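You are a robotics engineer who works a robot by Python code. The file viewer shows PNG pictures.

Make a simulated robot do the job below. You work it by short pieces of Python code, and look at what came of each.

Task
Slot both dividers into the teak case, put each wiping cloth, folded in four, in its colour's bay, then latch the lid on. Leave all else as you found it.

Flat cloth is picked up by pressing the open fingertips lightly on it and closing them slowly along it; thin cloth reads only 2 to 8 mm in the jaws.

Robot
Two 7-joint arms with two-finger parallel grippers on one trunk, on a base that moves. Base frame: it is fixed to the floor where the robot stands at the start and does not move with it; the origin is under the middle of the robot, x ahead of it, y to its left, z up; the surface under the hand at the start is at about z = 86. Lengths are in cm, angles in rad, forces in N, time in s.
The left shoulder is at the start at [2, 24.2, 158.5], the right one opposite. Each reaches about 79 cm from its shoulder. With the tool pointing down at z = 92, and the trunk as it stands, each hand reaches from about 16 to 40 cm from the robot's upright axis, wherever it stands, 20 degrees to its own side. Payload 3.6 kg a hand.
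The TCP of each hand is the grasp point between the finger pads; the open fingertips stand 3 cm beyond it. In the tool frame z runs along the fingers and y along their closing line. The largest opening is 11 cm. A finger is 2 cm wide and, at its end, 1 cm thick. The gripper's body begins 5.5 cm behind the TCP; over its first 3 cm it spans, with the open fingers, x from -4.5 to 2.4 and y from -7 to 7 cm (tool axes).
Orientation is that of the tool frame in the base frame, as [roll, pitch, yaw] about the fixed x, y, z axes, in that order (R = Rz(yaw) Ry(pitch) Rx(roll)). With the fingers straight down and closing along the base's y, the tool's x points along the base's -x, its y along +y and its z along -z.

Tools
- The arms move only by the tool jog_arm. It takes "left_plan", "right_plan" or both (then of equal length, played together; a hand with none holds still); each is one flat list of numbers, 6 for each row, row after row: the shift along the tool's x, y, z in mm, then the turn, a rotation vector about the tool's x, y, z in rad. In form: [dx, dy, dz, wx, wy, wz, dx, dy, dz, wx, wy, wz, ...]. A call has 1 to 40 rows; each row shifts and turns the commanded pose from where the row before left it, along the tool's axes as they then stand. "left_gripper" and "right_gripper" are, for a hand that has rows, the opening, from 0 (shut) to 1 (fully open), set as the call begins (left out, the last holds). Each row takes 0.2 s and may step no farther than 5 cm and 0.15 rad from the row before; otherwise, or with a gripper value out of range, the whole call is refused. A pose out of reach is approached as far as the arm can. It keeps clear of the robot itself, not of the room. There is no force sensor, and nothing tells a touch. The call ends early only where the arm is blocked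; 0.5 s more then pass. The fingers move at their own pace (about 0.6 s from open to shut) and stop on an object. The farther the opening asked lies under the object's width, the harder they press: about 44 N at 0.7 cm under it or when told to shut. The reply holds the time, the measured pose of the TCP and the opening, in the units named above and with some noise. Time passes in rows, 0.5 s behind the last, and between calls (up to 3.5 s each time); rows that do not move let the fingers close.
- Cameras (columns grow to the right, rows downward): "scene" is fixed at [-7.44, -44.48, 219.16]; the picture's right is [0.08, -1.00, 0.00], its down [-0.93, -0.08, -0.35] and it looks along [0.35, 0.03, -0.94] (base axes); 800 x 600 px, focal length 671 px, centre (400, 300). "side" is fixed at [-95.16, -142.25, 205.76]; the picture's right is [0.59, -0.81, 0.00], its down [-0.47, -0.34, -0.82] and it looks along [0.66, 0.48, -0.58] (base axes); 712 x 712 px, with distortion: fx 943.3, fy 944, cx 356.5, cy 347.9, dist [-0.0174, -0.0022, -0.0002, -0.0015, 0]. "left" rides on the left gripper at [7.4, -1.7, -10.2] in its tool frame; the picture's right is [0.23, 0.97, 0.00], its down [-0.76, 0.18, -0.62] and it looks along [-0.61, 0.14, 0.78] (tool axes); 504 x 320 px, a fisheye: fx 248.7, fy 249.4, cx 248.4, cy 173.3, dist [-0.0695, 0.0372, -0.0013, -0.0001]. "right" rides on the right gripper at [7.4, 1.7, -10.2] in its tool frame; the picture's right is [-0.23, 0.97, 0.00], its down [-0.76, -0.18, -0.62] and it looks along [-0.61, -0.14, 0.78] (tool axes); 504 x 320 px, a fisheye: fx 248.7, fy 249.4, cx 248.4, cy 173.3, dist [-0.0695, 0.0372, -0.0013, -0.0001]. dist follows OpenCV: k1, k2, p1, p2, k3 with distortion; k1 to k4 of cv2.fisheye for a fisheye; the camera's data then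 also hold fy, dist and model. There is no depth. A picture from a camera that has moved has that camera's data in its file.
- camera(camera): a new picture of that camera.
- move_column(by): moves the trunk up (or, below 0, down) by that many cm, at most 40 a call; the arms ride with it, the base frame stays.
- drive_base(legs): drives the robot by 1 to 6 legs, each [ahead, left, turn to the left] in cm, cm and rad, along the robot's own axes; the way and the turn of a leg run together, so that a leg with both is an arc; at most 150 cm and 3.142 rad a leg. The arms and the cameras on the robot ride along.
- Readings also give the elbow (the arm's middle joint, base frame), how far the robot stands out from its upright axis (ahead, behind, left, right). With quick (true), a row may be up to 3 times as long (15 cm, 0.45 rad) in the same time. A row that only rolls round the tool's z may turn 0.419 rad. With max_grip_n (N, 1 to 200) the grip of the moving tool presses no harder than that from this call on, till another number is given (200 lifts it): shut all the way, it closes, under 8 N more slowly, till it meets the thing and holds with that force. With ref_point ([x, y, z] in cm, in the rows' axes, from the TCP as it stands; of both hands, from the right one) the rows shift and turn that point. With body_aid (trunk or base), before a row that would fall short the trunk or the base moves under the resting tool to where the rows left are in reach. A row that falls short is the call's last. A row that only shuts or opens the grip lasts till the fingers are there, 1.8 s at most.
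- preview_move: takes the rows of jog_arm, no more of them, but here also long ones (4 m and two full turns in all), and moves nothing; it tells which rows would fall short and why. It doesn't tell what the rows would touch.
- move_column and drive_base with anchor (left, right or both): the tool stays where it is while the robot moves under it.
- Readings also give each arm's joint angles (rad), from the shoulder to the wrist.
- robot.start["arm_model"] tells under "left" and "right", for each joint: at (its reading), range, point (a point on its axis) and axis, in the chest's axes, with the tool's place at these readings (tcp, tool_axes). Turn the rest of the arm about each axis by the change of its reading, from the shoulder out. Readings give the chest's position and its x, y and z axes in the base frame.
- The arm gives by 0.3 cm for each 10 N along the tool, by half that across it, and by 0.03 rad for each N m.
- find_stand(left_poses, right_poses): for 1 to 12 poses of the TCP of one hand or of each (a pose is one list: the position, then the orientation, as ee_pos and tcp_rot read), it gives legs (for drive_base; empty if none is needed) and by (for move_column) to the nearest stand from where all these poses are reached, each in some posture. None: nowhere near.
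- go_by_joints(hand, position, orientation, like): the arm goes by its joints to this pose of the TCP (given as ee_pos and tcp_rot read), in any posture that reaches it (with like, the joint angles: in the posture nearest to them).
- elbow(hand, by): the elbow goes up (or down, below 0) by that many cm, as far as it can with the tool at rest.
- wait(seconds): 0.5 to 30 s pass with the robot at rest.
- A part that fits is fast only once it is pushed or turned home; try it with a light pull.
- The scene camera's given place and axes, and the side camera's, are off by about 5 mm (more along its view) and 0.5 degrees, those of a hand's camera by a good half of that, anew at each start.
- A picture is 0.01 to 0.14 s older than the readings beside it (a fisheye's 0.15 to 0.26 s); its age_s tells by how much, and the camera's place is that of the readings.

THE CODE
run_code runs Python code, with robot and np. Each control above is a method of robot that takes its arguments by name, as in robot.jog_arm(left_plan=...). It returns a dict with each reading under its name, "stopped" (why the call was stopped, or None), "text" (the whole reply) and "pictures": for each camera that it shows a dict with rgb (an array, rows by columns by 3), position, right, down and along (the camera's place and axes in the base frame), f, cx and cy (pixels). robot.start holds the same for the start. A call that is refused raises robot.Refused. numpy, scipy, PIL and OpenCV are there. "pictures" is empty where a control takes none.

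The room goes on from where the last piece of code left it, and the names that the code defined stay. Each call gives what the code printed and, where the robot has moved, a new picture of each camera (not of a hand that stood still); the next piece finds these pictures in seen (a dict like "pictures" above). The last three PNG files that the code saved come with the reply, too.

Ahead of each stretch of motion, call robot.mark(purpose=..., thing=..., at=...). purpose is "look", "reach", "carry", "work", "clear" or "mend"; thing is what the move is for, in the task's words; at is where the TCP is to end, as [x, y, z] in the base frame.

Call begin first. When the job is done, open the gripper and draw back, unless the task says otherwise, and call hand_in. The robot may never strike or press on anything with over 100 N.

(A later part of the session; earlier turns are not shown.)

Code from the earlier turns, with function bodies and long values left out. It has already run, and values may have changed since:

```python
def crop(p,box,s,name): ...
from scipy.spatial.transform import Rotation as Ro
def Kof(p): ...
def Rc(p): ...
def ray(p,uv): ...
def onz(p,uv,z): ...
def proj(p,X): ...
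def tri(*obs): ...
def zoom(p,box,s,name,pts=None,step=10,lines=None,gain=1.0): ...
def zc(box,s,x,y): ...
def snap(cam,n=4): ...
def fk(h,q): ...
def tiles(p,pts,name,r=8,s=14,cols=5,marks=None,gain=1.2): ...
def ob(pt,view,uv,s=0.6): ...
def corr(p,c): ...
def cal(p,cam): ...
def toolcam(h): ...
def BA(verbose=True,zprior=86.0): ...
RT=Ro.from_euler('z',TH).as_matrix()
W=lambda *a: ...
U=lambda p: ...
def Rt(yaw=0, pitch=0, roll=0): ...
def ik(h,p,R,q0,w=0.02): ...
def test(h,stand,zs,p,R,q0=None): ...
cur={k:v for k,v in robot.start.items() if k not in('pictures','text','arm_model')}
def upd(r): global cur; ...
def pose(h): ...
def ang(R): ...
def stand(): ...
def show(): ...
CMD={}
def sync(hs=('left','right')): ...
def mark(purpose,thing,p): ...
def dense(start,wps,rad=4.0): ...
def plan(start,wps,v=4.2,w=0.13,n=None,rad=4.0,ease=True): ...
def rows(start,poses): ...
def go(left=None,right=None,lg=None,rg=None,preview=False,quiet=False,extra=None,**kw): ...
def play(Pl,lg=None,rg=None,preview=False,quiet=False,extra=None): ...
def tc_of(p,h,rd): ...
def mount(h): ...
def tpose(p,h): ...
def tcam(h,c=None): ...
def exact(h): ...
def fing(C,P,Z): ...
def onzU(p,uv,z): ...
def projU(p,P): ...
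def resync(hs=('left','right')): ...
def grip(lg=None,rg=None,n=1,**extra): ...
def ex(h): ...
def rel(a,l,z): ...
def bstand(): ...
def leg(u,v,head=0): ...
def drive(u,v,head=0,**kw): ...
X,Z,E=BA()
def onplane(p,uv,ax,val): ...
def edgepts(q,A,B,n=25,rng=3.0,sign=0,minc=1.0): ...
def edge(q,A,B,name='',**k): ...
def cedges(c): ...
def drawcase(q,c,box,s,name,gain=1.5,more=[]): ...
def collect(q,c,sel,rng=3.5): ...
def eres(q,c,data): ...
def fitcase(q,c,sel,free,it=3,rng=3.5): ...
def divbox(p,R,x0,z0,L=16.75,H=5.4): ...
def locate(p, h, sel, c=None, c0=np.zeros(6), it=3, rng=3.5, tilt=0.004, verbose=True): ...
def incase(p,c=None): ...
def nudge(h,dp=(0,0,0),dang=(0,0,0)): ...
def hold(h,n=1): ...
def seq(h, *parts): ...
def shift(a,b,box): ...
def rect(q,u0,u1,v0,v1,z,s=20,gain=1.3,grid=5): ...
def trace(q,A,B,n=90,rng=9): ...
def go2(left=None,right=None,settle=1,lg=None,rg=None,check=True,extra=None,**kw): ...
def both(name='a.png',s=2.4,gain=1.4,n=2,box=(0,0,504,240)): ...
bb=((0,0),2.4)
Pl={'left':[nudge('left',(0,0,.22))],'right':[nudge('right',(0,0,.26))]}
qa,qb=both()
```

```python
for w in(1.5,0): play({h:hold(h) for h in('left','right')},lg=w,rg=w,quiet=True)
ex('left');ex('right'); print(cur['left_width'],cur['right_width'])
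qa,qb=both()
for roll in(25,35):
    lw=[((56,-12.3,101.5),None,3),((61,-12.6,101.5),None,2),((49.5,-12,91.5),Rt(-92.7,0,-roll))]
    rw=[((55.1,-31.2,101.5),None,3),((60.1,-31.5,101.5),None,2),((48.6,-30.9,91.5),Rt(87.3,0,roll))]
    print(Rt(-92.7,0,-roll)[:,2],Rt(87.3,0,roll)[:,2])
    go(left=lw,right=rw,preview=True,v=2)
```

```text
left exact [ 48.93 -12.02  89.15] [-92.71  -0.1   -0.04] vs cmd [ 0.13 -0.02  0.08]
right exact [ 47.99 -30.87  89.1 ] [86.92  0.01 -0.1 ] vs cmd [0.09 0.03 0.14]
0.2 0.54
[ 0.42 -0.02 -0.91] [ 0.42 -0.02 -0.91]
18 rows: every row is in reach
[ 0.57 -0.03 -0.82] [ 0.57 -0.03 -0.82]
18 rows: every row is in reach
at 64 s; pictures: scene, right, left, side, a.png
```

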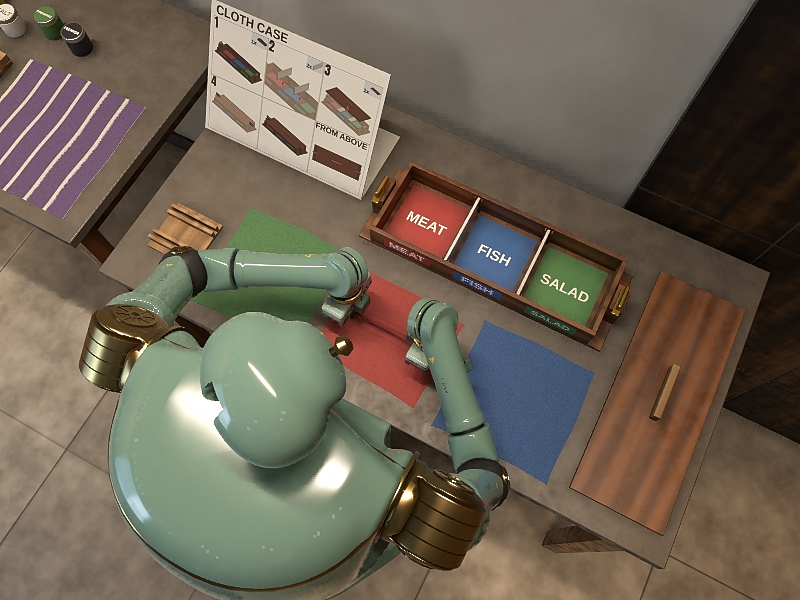

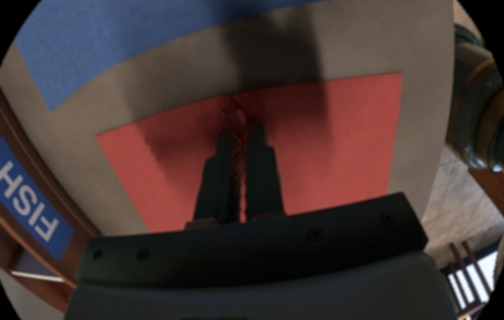

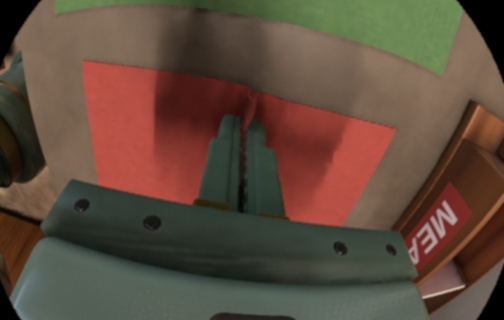

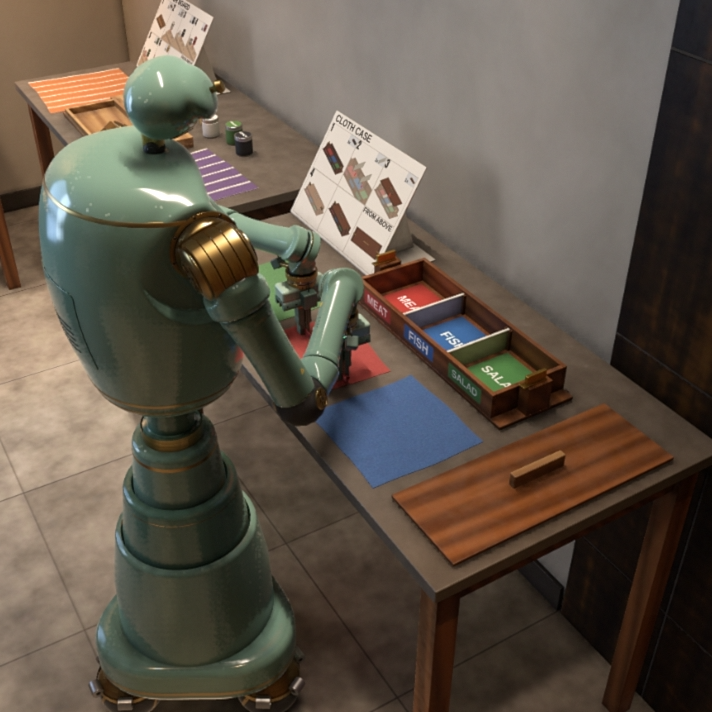

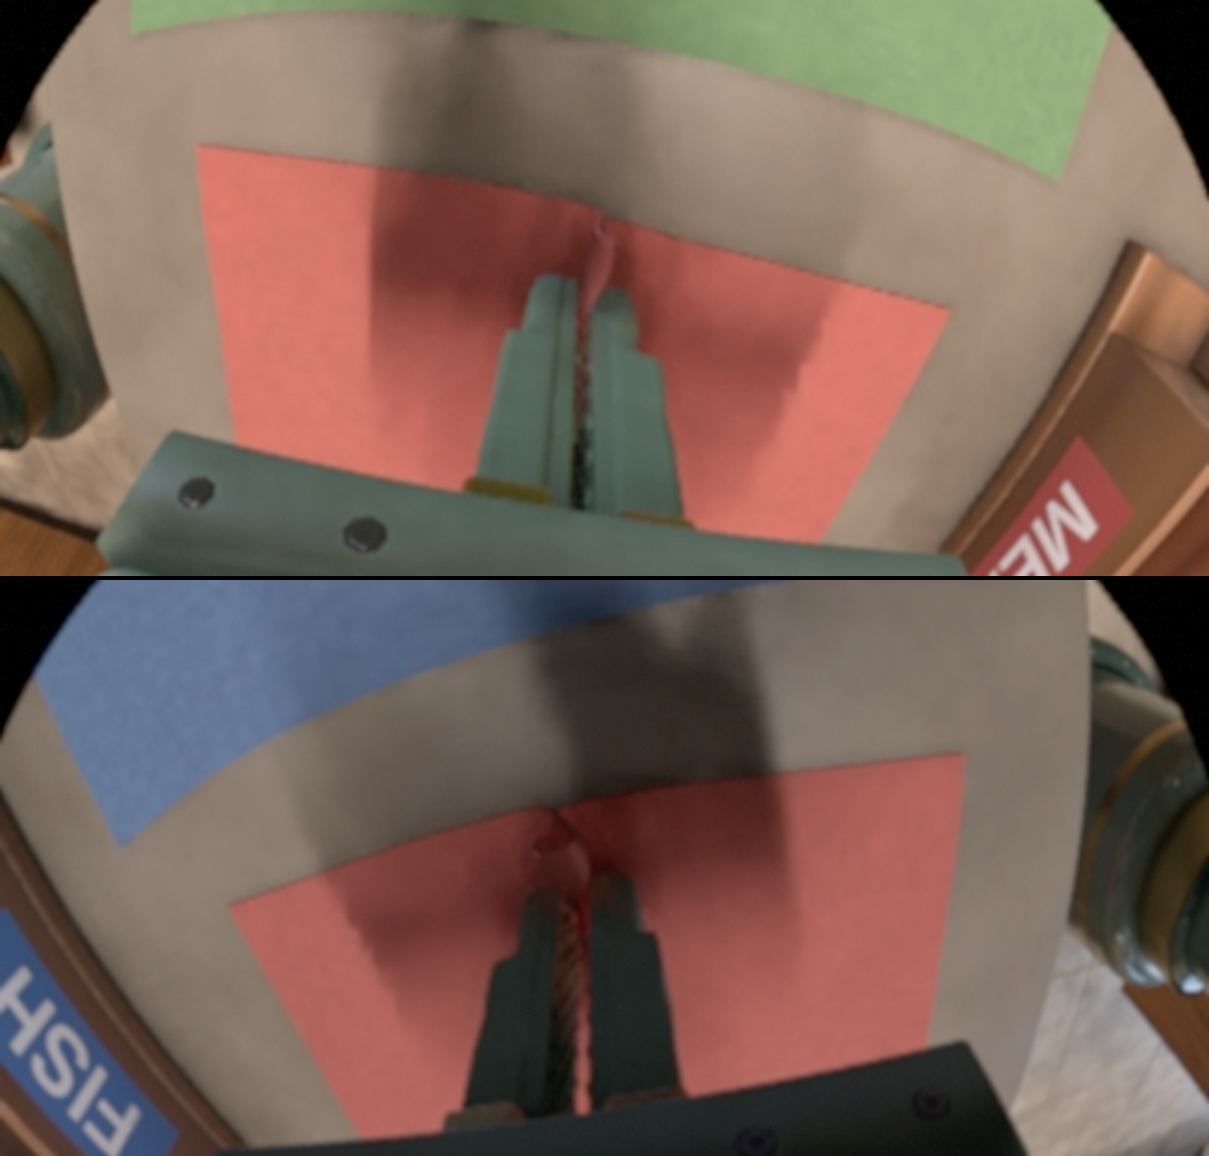

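```python
mark('work','red wiping cloth',(60.5,-12.5,101))
pl,pr=CMD['left'][0].copy(),CMD['right'][0].copy()
dU=Ro.from_euler('z',-2.7,degrees=True).apply([1,0,0])
def both_at(s,z,roll=0,yaw=-2.7,rad=3):
    return (np.r_[(pl+dU*s)[:2],z],Rt(-90+yaw,0,-roll),rad),(np.r_[(pr+dU*s)[:2],z],Rt(90+yaw,0,roll),rad)
w=[both_at(3,97),both_at(12,101.2)]
go2(left=[a for a,b in w],right=[b for a,b in w],v=2,settle=2)
qa,qb=both()
zoom(snap('side',2),(290,280,420,410),8,'b.png',gain=1.3)
```

```text
left exact [ 61.01 -12.44 101.23] [-92.61  -0.06  -0.08] vs cmd [0.22 0.13 0.03]
   width 0.2
right exact [ 59.76 -31.5  101.05] [87.03  0.04 -0.21] vs cmd [-0.13 -0.03 -0.15]
   width 0.22
at 68 s; pictures: scene, right, left, side, a.png, b.png
```

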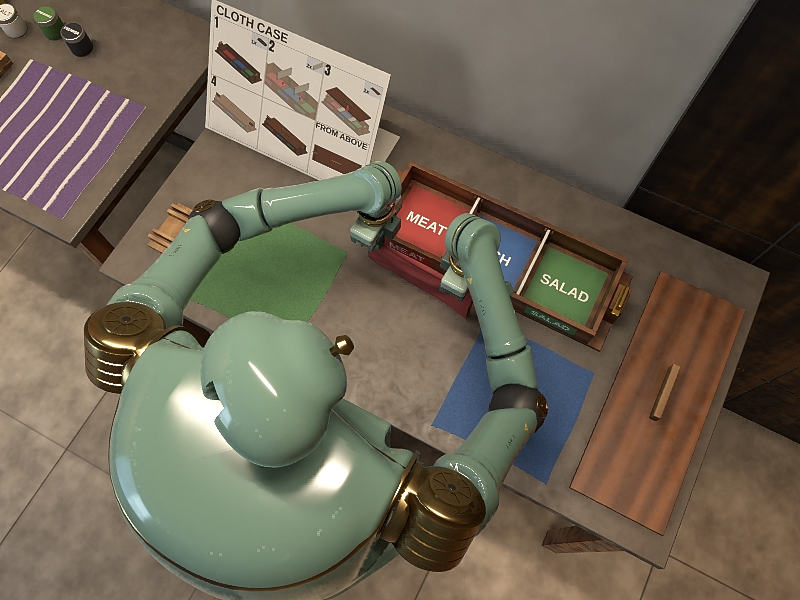

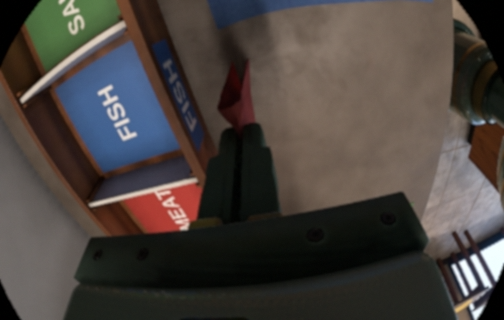

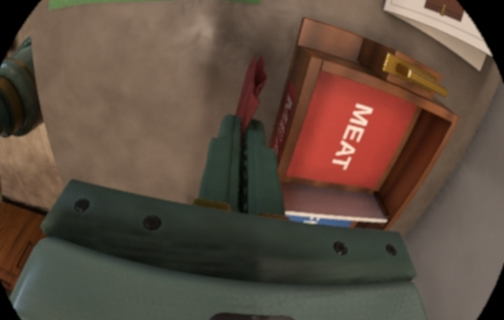

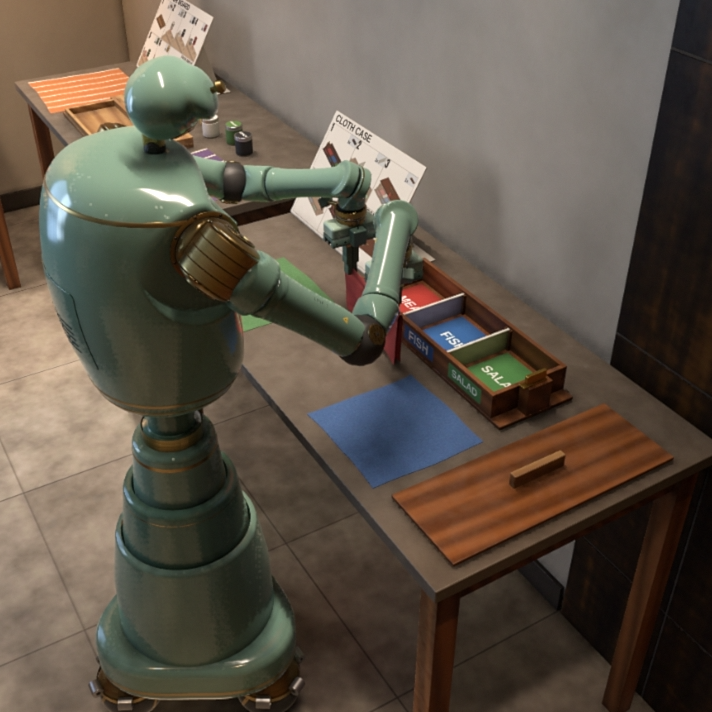

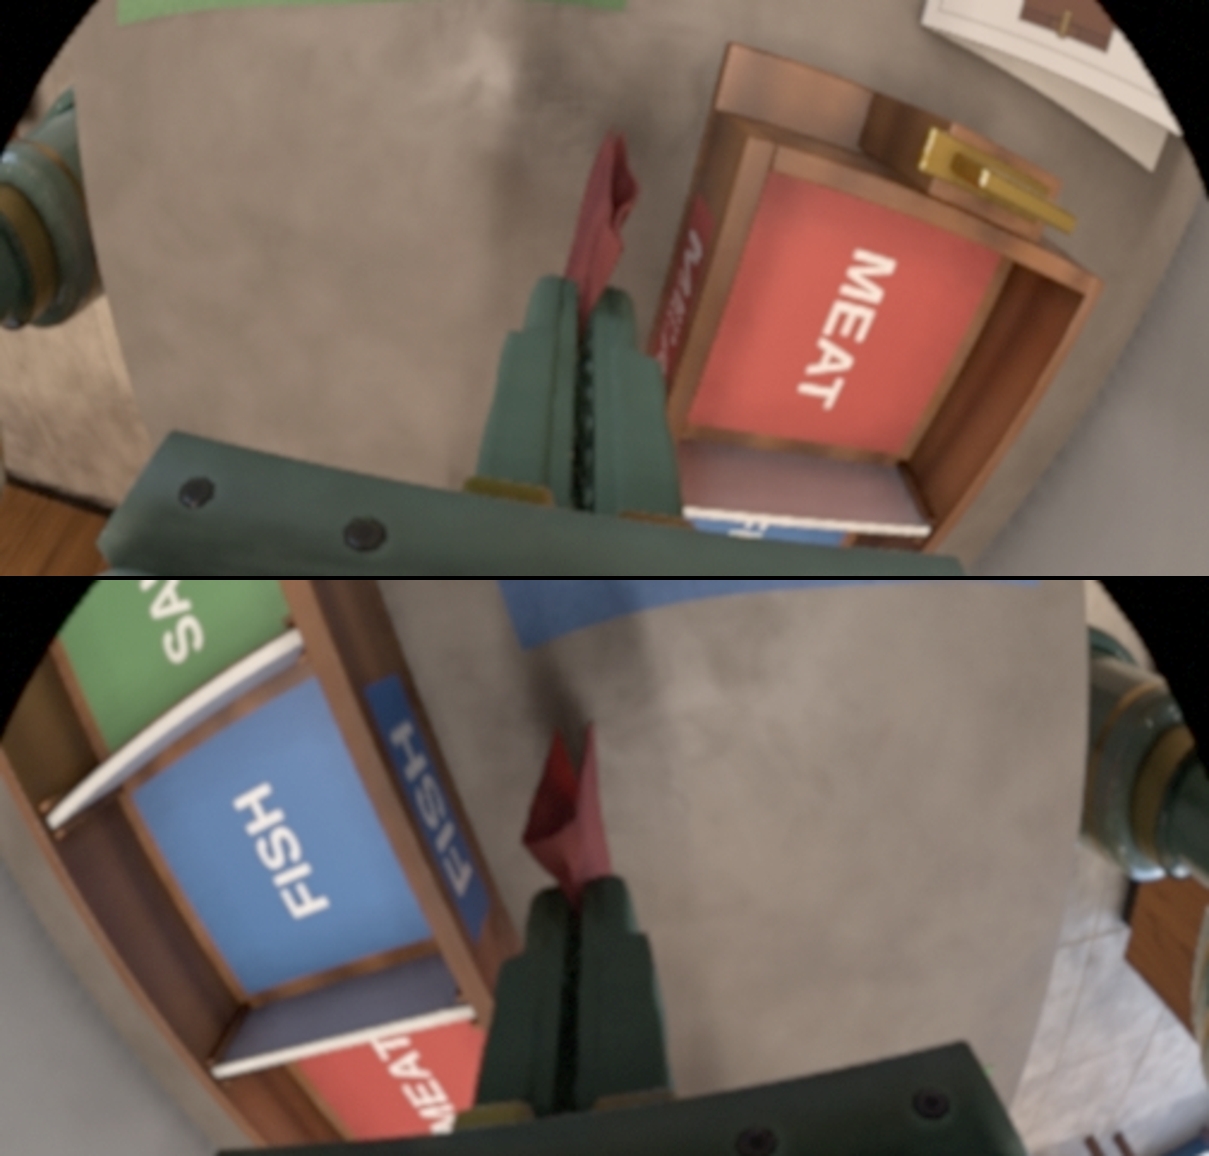

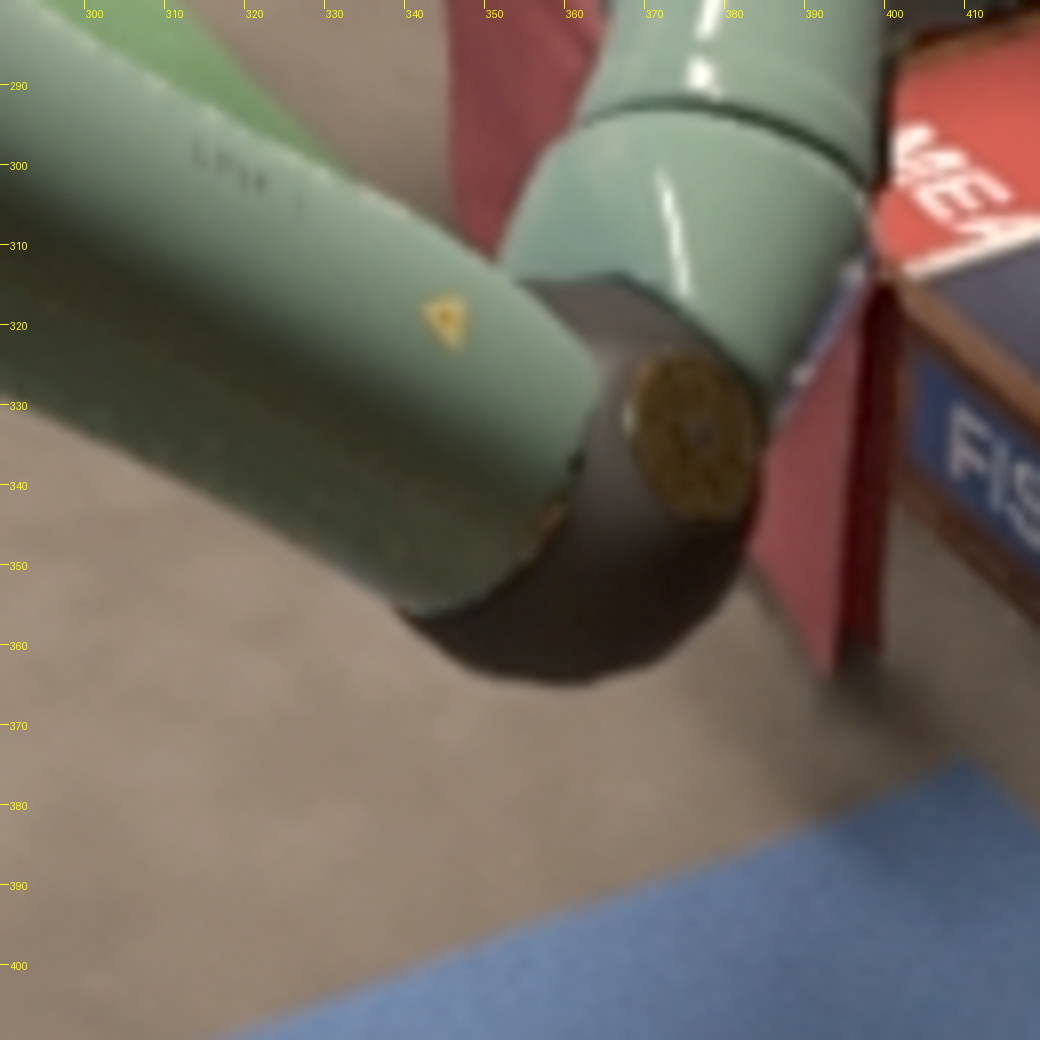

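```python
Dn=cal(snap('side',2),'side')
print(U(tri((qb,(245.8,58.7)),(Dn,(393.3,364.3)))[0]),U(tri((qb,(232,62)),(Dn,(399.3,361)))[0]))
TIP=3.2
def tipw(p,R,rad=3): return (np.array(p,float)-TIP*R[:,2],R,rad)
cen=(CMD['left'][0]+CMD['right'][0])/2; half=np.linalg.norm(CMD['left'][0]-CMD['right'][0])/2; print(cen,half)
def pair(u,v,h,roll=0,yaw=0,rad=3,half_=None):
    d=Ro.from_euler('z',yaw,degrees=True).apply([0,half_ or half,0]); c=np.array([u,v,86+h])
    return tipw(c+d,Rt(-90+yaw,0,-roll),rad),tipw(c-d,Rt(90+yaw,0,roll),rad)
w=[pair(59.8,-22,10.8,3,-1.5,1),pair(49.3,-22,1.3,35,0)]
mark('work','red wiping cloth',w[-1][0][0])
go2(left=[a for a,b in w],right=[b for a,b in w],v=1.4,w=.07,settle=1)
qa,qb=both(); show()
```

```text
[ 58.98 -34.02  87.01] [ 60.33 -34.19  87.47]
[ 60.34 -22.02 101.2 ] 9.460708218732886
left exact [ 47.61 -12.45  89.95] [-90.3    0.01 -34.86] vs cmd [0.14 0.09 0.03]
   width 0.2
right exact [ 47.5  -31.31  89.85] [89.84 -0.06 34.77] vs cmd [ 0.04  0.15 -0.07]
   width 0.22
left [ 47.57 -12.47  89.95] [-90.43   0.11 -34.81] w 0.2 q [ 0.55  0.53 -1.38  2.09  0.58 -1.88  0.43] elb [ 31.    16.08 105.79]
right [ 47.43 -31.34  89.94] [89.83 -0.17 34.7 ] w 0.22 q [ 0.01  0.29 -0.78  2.11  2.32  1.75  1.85] elb [ 17.56 -52.72 100.04]
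chest [ 15.28 -21.46 130.7 ] head 0.02 t 71.0
at 71 s; pictures: scene, right, left, side, a.png
```

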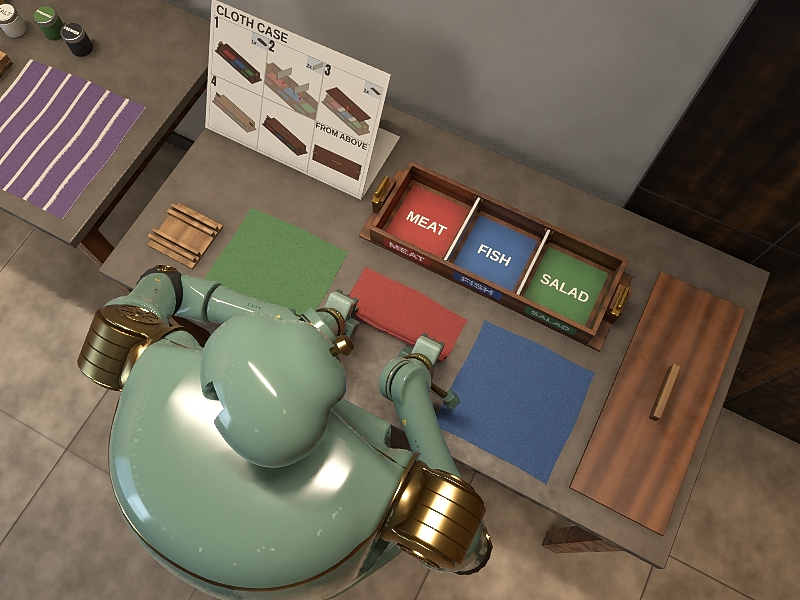

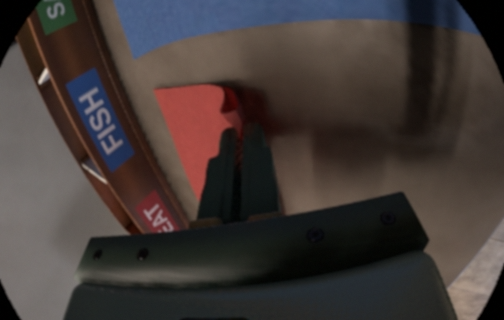

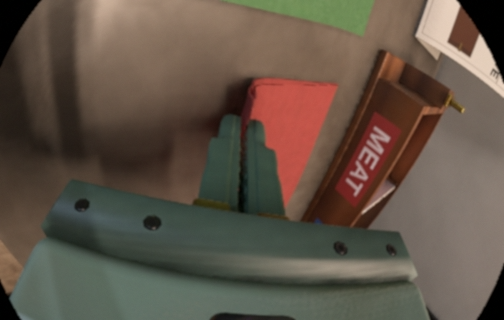

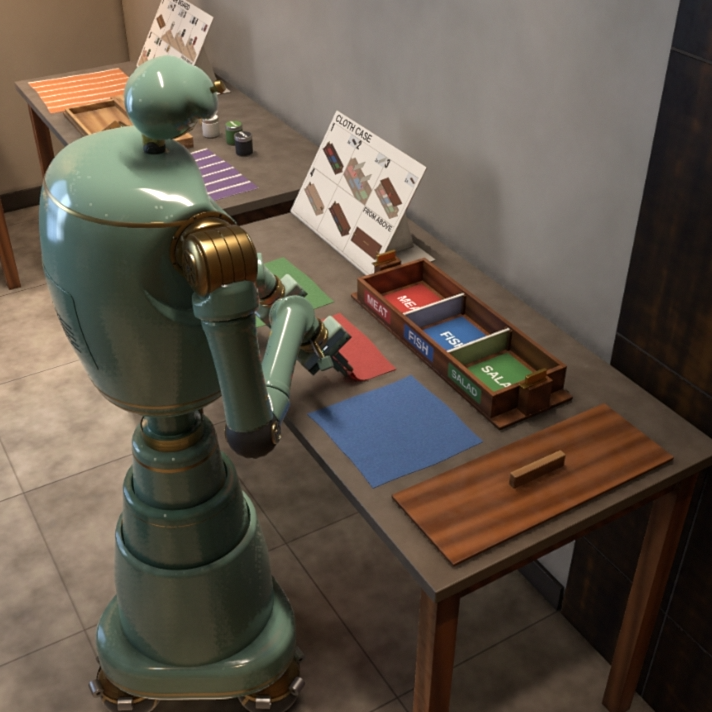

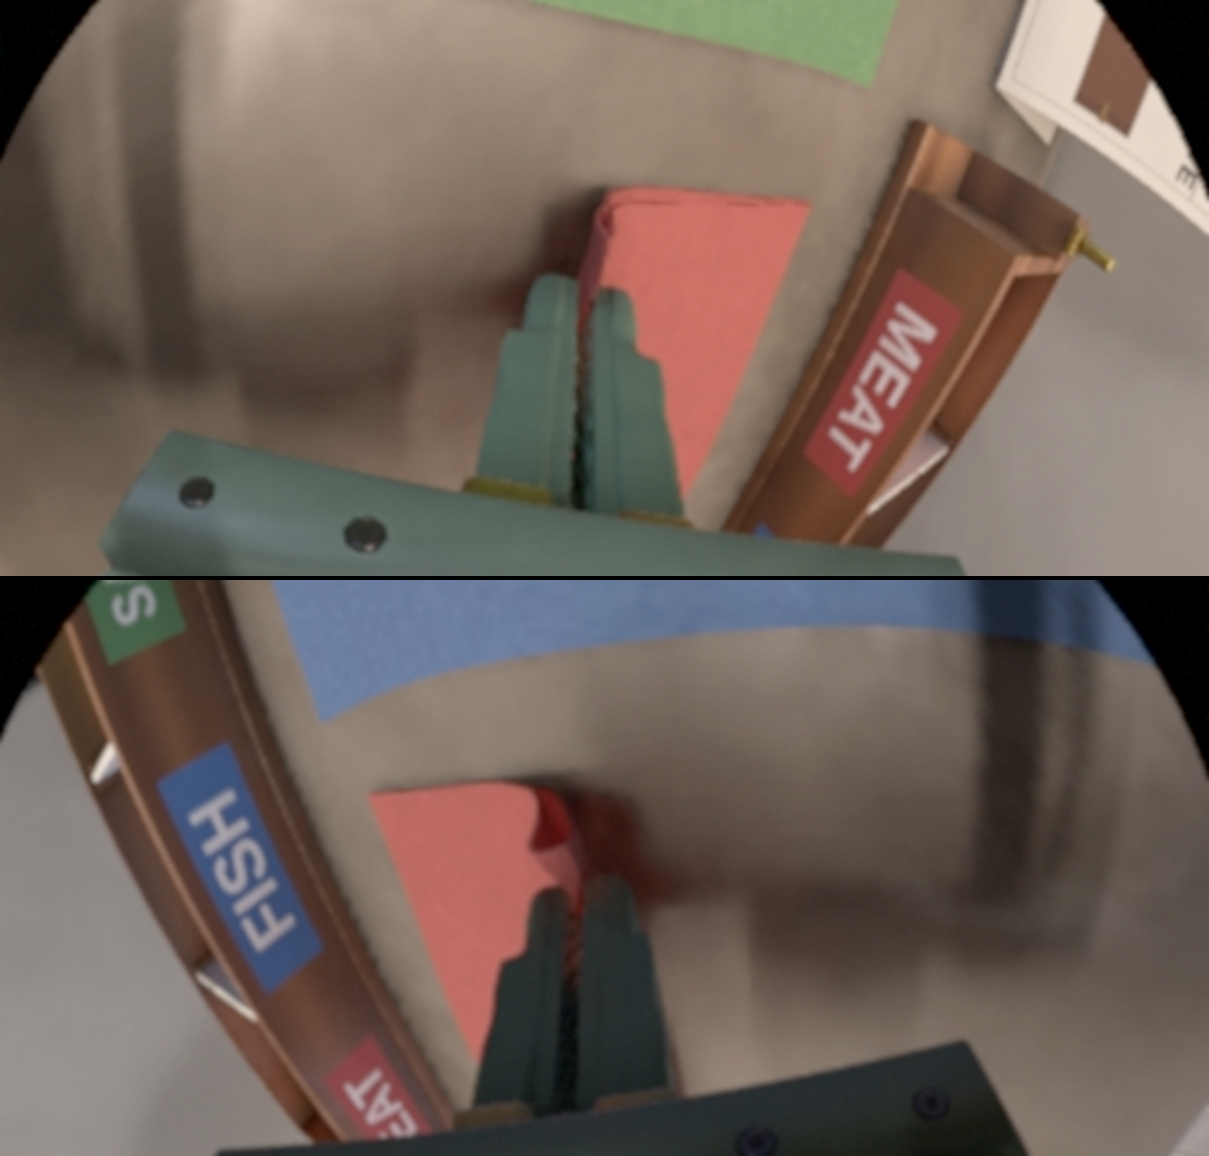

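```python
mark('clear','red wiping cloth',(47.5,-12.5,96))
play({h:hold(h) for h in('left','right')},lg=1.6,rg=1.6,quiet=True)
w=[pair(46.6,-22,2.2,27,0,1.5),pair(47.5,-22,7,8,0)]
go2(left=[a for a,b in w],right=[b for a,b in w],v=2,w=.1,settle=2)
qa,qb=both()
Sn=cal(snap('scene'),'scene'); rect(Sn,42,66,-40,-4,86.2,s=30).save('b.png')
```

```text
left exact [ 47.15 -12.53  96.18] [-90.16  -0.24  -7.95] vs cmd [0.09 0.01 0.01]
   width 1.61
right exact [ 47.08 -31.54  96.25] [89.95  0.13  8.3 ] vs cmd [ 0.03 -0.08  0.08]
   width 1.61
at 74 s; pictures: scene, right, left, side, a.png, b.png
```

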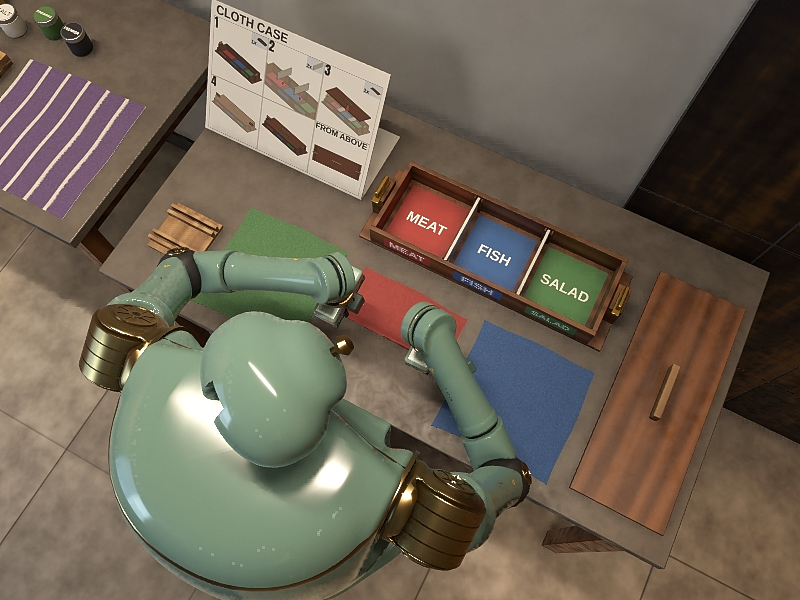

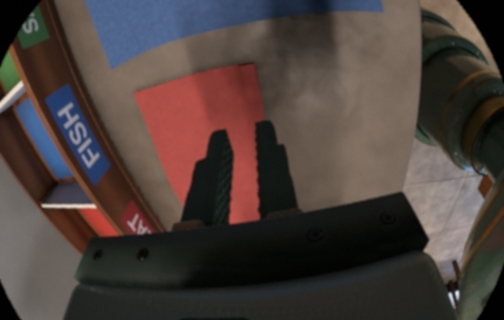

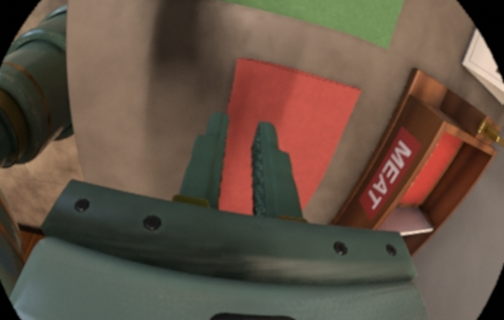

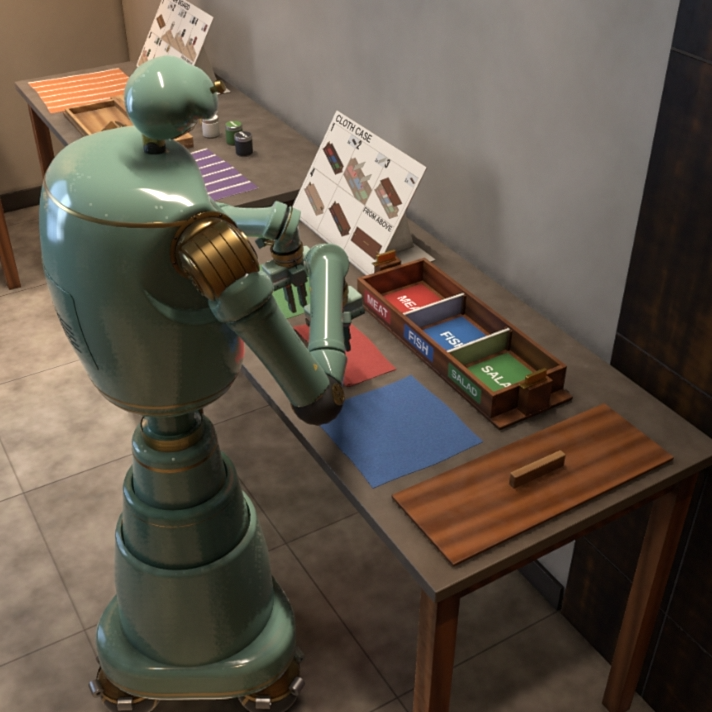

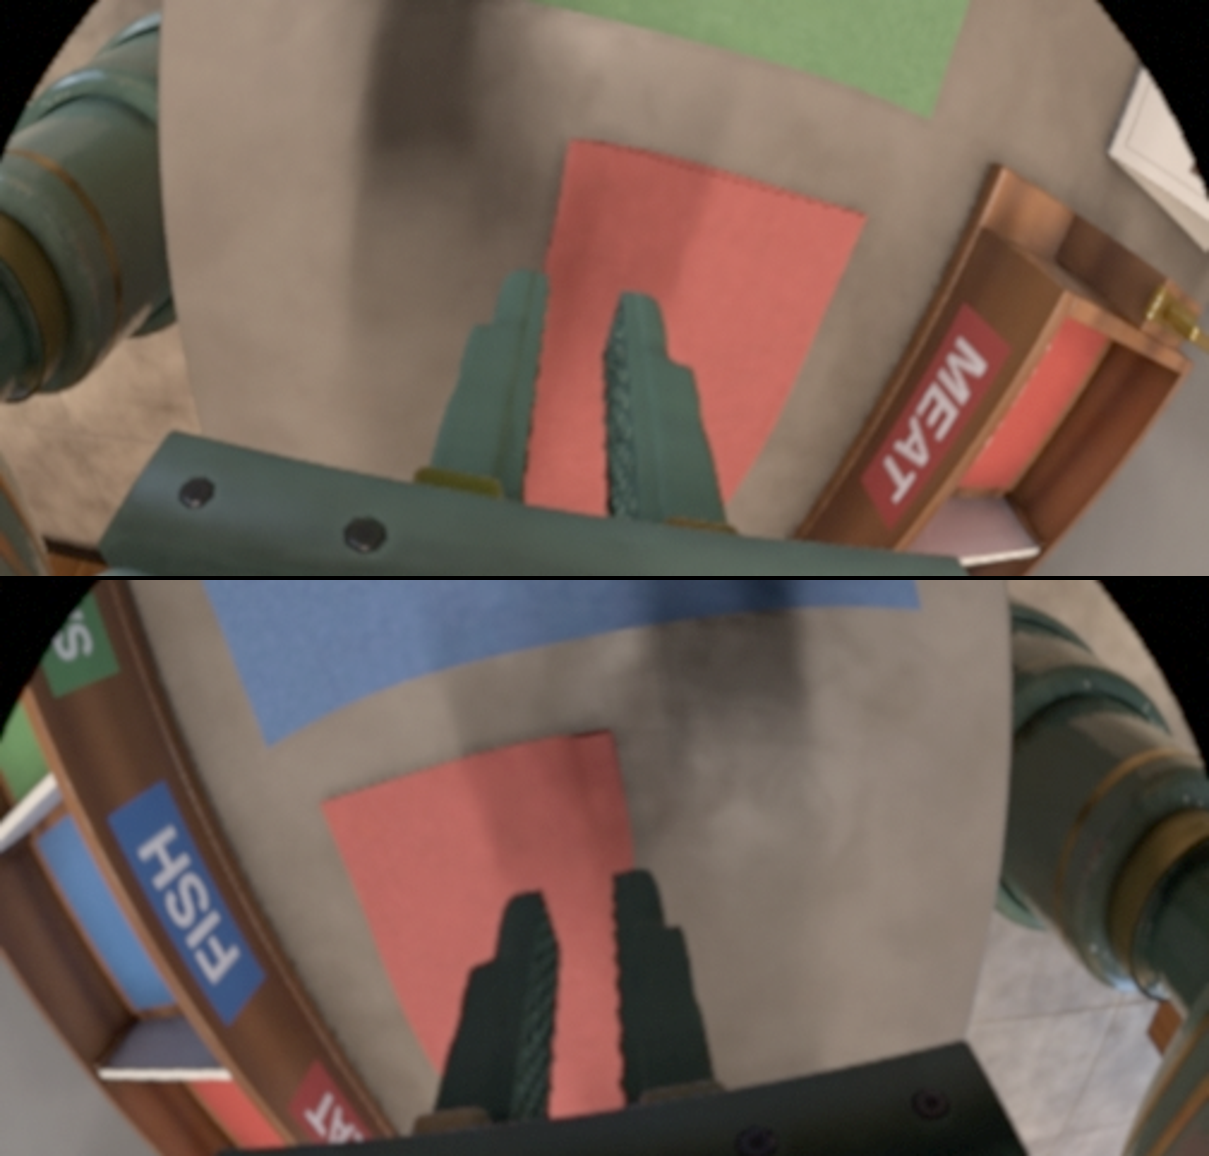

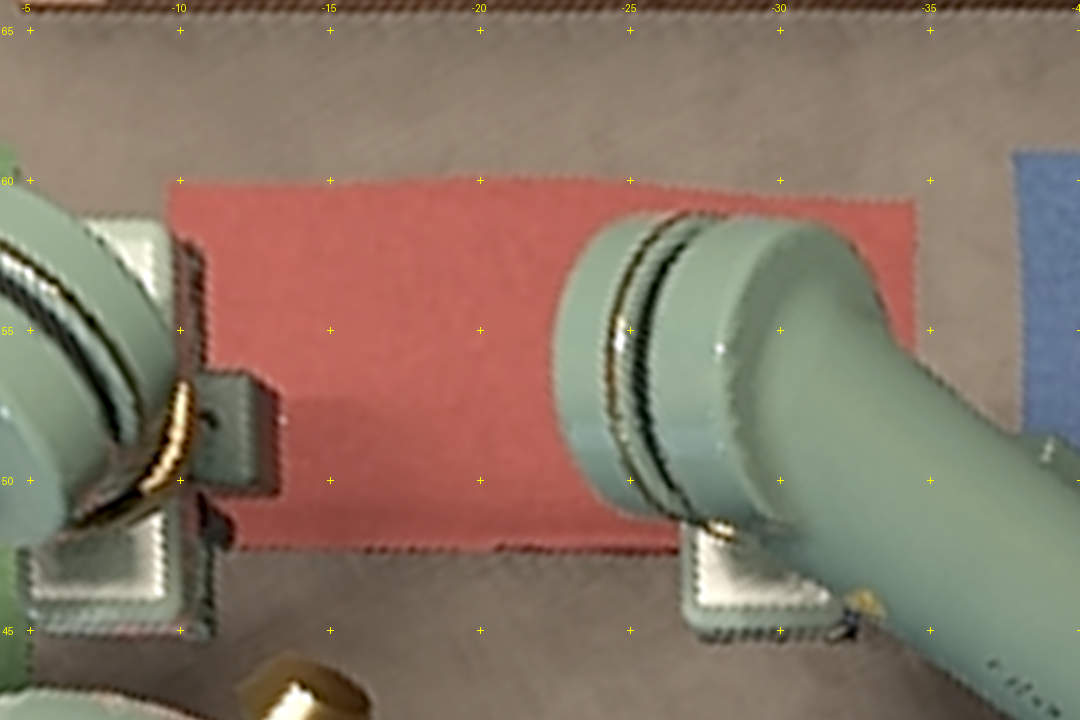

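```python
print(onzU(qa,[zc(*bb,571,139),zc(*bb,868,214)],86.1),onzU(qb,[zc(*bb,612,732-580),zc(*bb,320,802-580)],86.1))
def Rp(yaw,roll,pitch,side):
    # pair frame: yaw 0 = hands side by side, roll>0 = tips point ahead (hands lean back), pitch>0 = hands lean apart
    base=Rt(-90 if side=='left' else 90,pitch,0)
    return Ro.from_euler('z',yaw,degrees=True).as_matrix()@Ro.from_euler('y',-roll,degrees=True).as_matrix()@base
def pair(u,v,h,roll=0,yaw=0,rad=3,s=19,pitch=0):
    d=Ro.from_euler('z',yaw,degrees=True).apply([0,s/2,0]); c=np.array([u,v,86+h])
    return tipw(c+d,Rp(yaw,roll,pitch,'left'),rad),tipw(c-d,Rp(yaw,roll,pitch,'right'),rad)
print(np.abs(Rp(0,30,0,'left')-Rt(-90,0,-30)).max(),Rp(0,0,10,'left')[:,2],Rp(0,0,10,'right')[:,2])
def prange(a,b,n):
    return [pair(**{k:a[k]+(b[k]-a[k])*t for k in a}) for t in np.linspace(0,1,n+1)[1:]]
def LR(w): return dict(left=[a for a,b in w],right=[b for a,b in w])
a0=dict(u=47.5,v=-22,h=7,roll=8,yaw=0,s=19,pitch=0)
for s_,ph in((8,8),(8,11),(8,14),(9,8),(10,4)):
    a1=dict(u=53.85,v=-22,h=2,roll=0,yaw=90,s=s_,pitch=ph)
    print(s_,ph,end=' '); go(**LR(prange(a0,a1,6)),preview=True)
```

```text
[[47.52 -9.68 86.1 ]
 [59.79 -9.57 86.1 ]] [[ 47.08 -34.35  86.1 ]
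 [ 59.39 -34.57  86.1 ]]
1.1102230246251564e-16 [ 0.   -0.17 -0.98] [ 0.    0.17 -0.98]
8 8 14 rows: every row is in reach
8 11 14 rows: every row is in reach
8 14 14 rows: every row is in reach
9 8 14 rows: every row is in reach
10 4 14 rows: every row is in reach
at 74 s; pictures: scene, side
```

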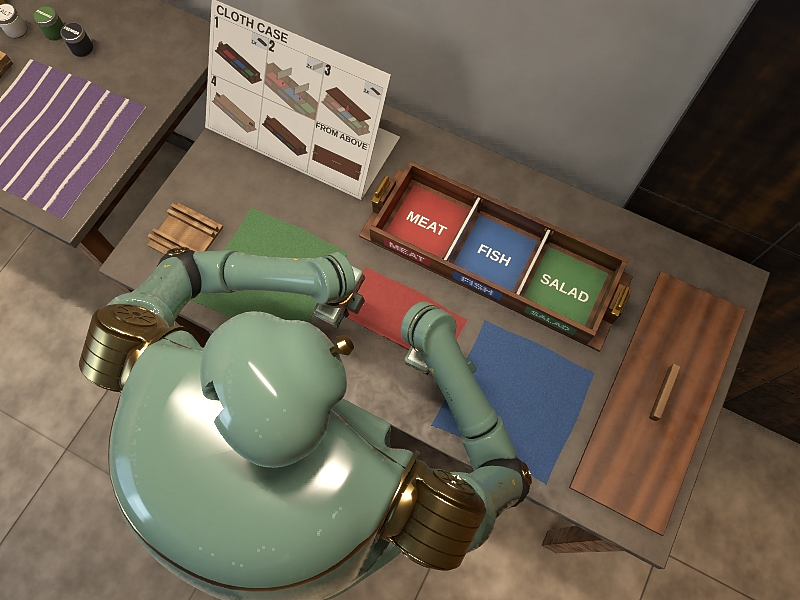

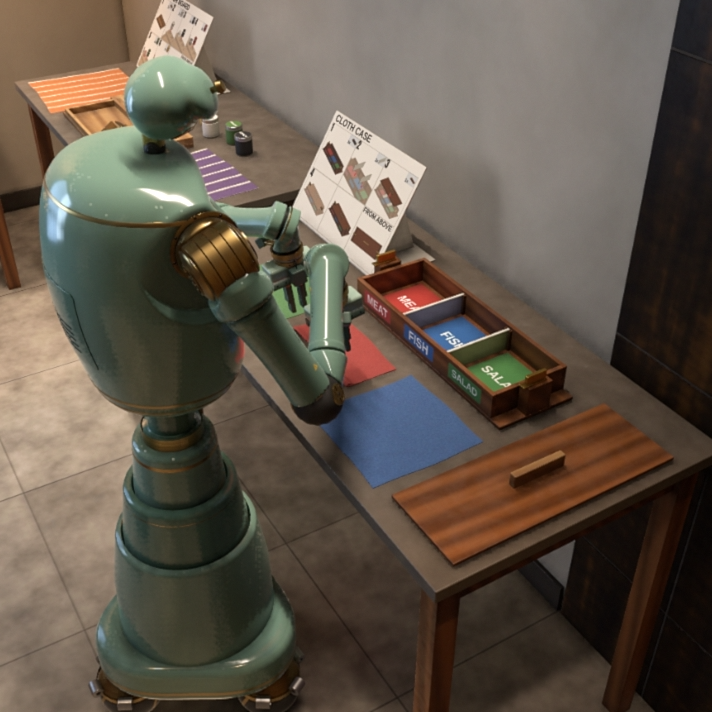

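```python
for s_,ph in((2,0),(6,0),(8,0),(9,0),(6,8),(7,8)):
    a1=dict(u=53.85,v=-22,h=2,roll=0,yaw=90,s=s_,pitch=ph)
    print(s_,ph,end=' '); go(**LR(prange(a0,a1,6)),preview=True)
def chestT():
    return U(cur['chest position']), RT.T@np.array(cur['chest axes']).T
def ikT(h,p,R,q0=None,T=None):
    c,C=T or chestT(); q,e=ik(h,C.T@(np.array(p)-c),C.T@R,np.array(cur[h+'_joint angles']) if q0 is None else q0); return q,e,fk(h,q)[2]@C.T+c
def segd(a,b,c,d):
    s=np.linspace(a,b,40); t=np.linspace(c,d,40); return np.linalg.norm(s[:,None]-t[None],axis=2).min()
show()
a1=dict(u=53.85,v=-22,h=0,roll=0,yaw=90,s=8,pitch=11); qq={h:np.array(cur[h+'_joint angles']) for h in('left','right')}
for l,r_ in prange(a0,a1,6):
    P={}
    for h,w_ in(('left',l),('right',r_)): qq[h],e,P[h]=ikT(h,w_[0],w_[1],qq[h])
    print(qq['left'],qq['right'],P['right'][3],round(segd(P['right'][3],P['right'][5],P['left'][5],l[0]),1),round(segd(P['right'][3],P['right'][5],P['left'][3],P['left'][5]),1))
```

```text
2 0 14 rows: left hand would fall short: row 9, 10, 11, 12 (row 9: the arm would meet the other arm; short by 0.8 cm and 0.087 rad; another posture of the arm reaches the last pose; with body_aid the robot looks for a place from which the rows are in reach)
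right hand would fall short: row 12 (row 12: the arm would meet the other arm; short by 0.3 cm and 0.07 rad; another posture of the arm reaches the last pose; with body_aid the robot looks for a place from which the rows are in reach)
6 0 14 rows: left hand would fall short: row 11, 12, 13 (row 11: the arm would meet the other arm; short by 0.6 cm and 0.052 rad; another posture of the arm reaches the last pose; with body_aid the robot looks for a place from which the rows are in reach)
right hand would fall short: row 12 (row 12: the arm would meet the other arm; short by 0.4 cm and 0.07 rad; another posture of the arm reaches the last pose; with body_aid the robot looks for a place from which the rows are in reach)
8 0 14 rows: left hand would fall short: row 12 (row 12: the arm would meet the other arm; short by 0.6 cm and 0.07 rad; another posture of the arm reaches the last pose; with body_aid the robot looks for a place from which the rows are in reach)
9 0 14 rows: left hand would fall short: row 13 (row 13: the arm would meet the other arm; short by 0.6 cm and 0.07 rad; another posture of the arm reaches the last pose; with body_aid the robot looks for a place from which the rows are in reach)
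6 8 14 rows: every row is in reach
7 8 14 rows: every row is in reach
left [ 47.23 -12.43  96.12] [-90.26  -0.17  -7.94] w 1.61 q [ 0.68  0.45 -1.1   2.1   1.55 -2.38  0.58] elb [ 35.18  14.07 107.53]
right [ 47.05 -31.56  96.15] [90.06  0.06  8.17] w 1.61 q [ 0.42  0.32 -0.82  2.13  2.42  2.69  1.42] elb [ 30.01 -53.32 102.96]
chest [ 15.32 -21.47 130.68] head 0.02 t 73.5
[ 0.65  0.41 -1.12  2.09  1.52 -2.38  0.86] [ 0.44  0.26 -0.73  1.97  2.6   2.51  1.2 ] [ 30.74 -51.77 102.95] 18.6 18.6
[ 0.61  0.36 -1.12  2.05  1.46 -2.36  1.1 ] [ 0.51  0.2  -0.72  1.79  2.75  2.39  0.98] [ 32.68 -50.1  103.66] 18.1 18.2
[ 0.57  0.3  -1.11  1.99  1.38 -2.34  1.31] [ 0.59  0.14 -0.72  1.6   2.85  2.31  0.73] [ 34.78 -48.01 104.7 ] 17.6 17.7
[ 0.54  0.23 -1.09  1.91  1.27 -2.29  1.5 ] [ 0.65  0.04 -0.71  1.4   2.85  2.29  0.43] [ 36.34 -45.02 105.72] 15.9 16.2
[ 0.51  0.16 -1.07  1.81  1.15 -2.23  1.67] [ 0.71 -0.05 -0.71  1.2   2.85  2.26  0.16] [ 37.84 -42.2  107.19] 13.2 13.4
[ 0.5   0.09 -1.05  1.7   1.02 -2.17  1.84] [ 0.78 -0.14 -0.74  0.99  2.85  2.22 -0.09] [ 39.03 -39.49 108.88] 10.0 10.0
at 74 s; pictures: scene, side
```

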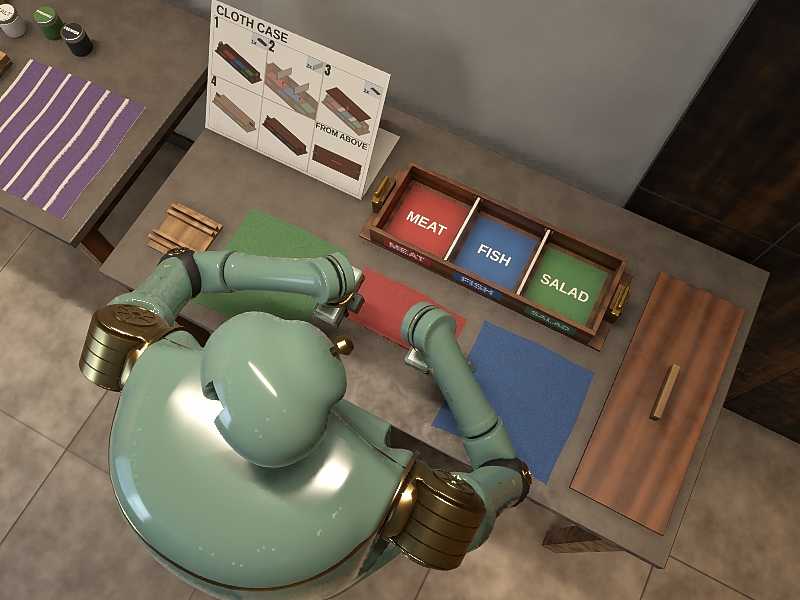

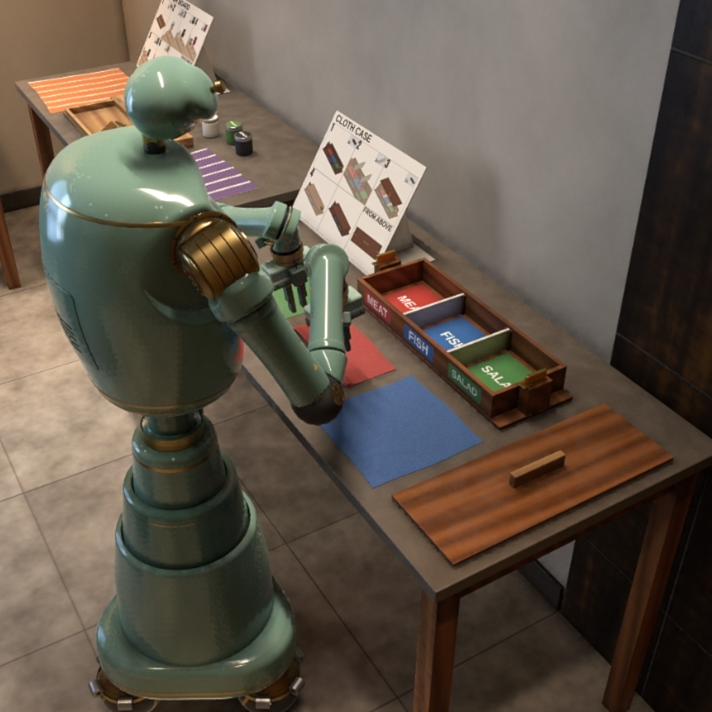

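```python
a1=dict(u=53.75,v=-22.05,h=1.6,roll=0,yaw=89.2,s=8,pitch=8)
a2={**a1,'h':.3}; a3={**a1,'h':12}; a4={**a1,'h':18.3,'yaw':0,'u':57,'roll':8}
go(**LR(prange(a0,a1,6)+[pair(**a2,rad=0),pair(**a3)]+prange(a3,a4,6)),preview=True)
mark('reach','red wiping cloth',pair(**a2)[0][0])
go2(**LR(prange(a0,a1,6)),lg=5,rg=5,settle=2); show()
qa,qb=both()
zoom(snap('side',2),(280,240,420,410),6,'b.png',gain=1.3)
```

```text
29 rows: every row is in reach
left exact [ 49.44 -21.94  90.71] [-1.05  7.7  -0.03] vs cmd [ 0.13  0.04 -0.05]
   width 5.01
right exact [ 58.22 -22.22  90.7 ] [179.26   8.16  -0.04] vs cmd [ 0.03 -0.11 -0.07]
   width 5.0
left [ 49.45 -21.87  90.73] [-0.99  7.73  0.09] w 5.01 q [ 0.57  0.1  -1.06  1.71  1.19 -2.24  1.9 ] elb [ 33.65   3.51 104.  ]
right [ 58.11 -21.98  90.67] [179.21   8.14   0.09] w 5.0 q [ 0.69 -0.18 -0.59  1.13  2.56  2.36 -0.23] elb [ 37.03 -38.23 107.43]
chest [ 15.3  -21.46 130.75] head 0.02 t 76.9
at 77 s; pictures: scene, right, left, side, a.png, b.png
```

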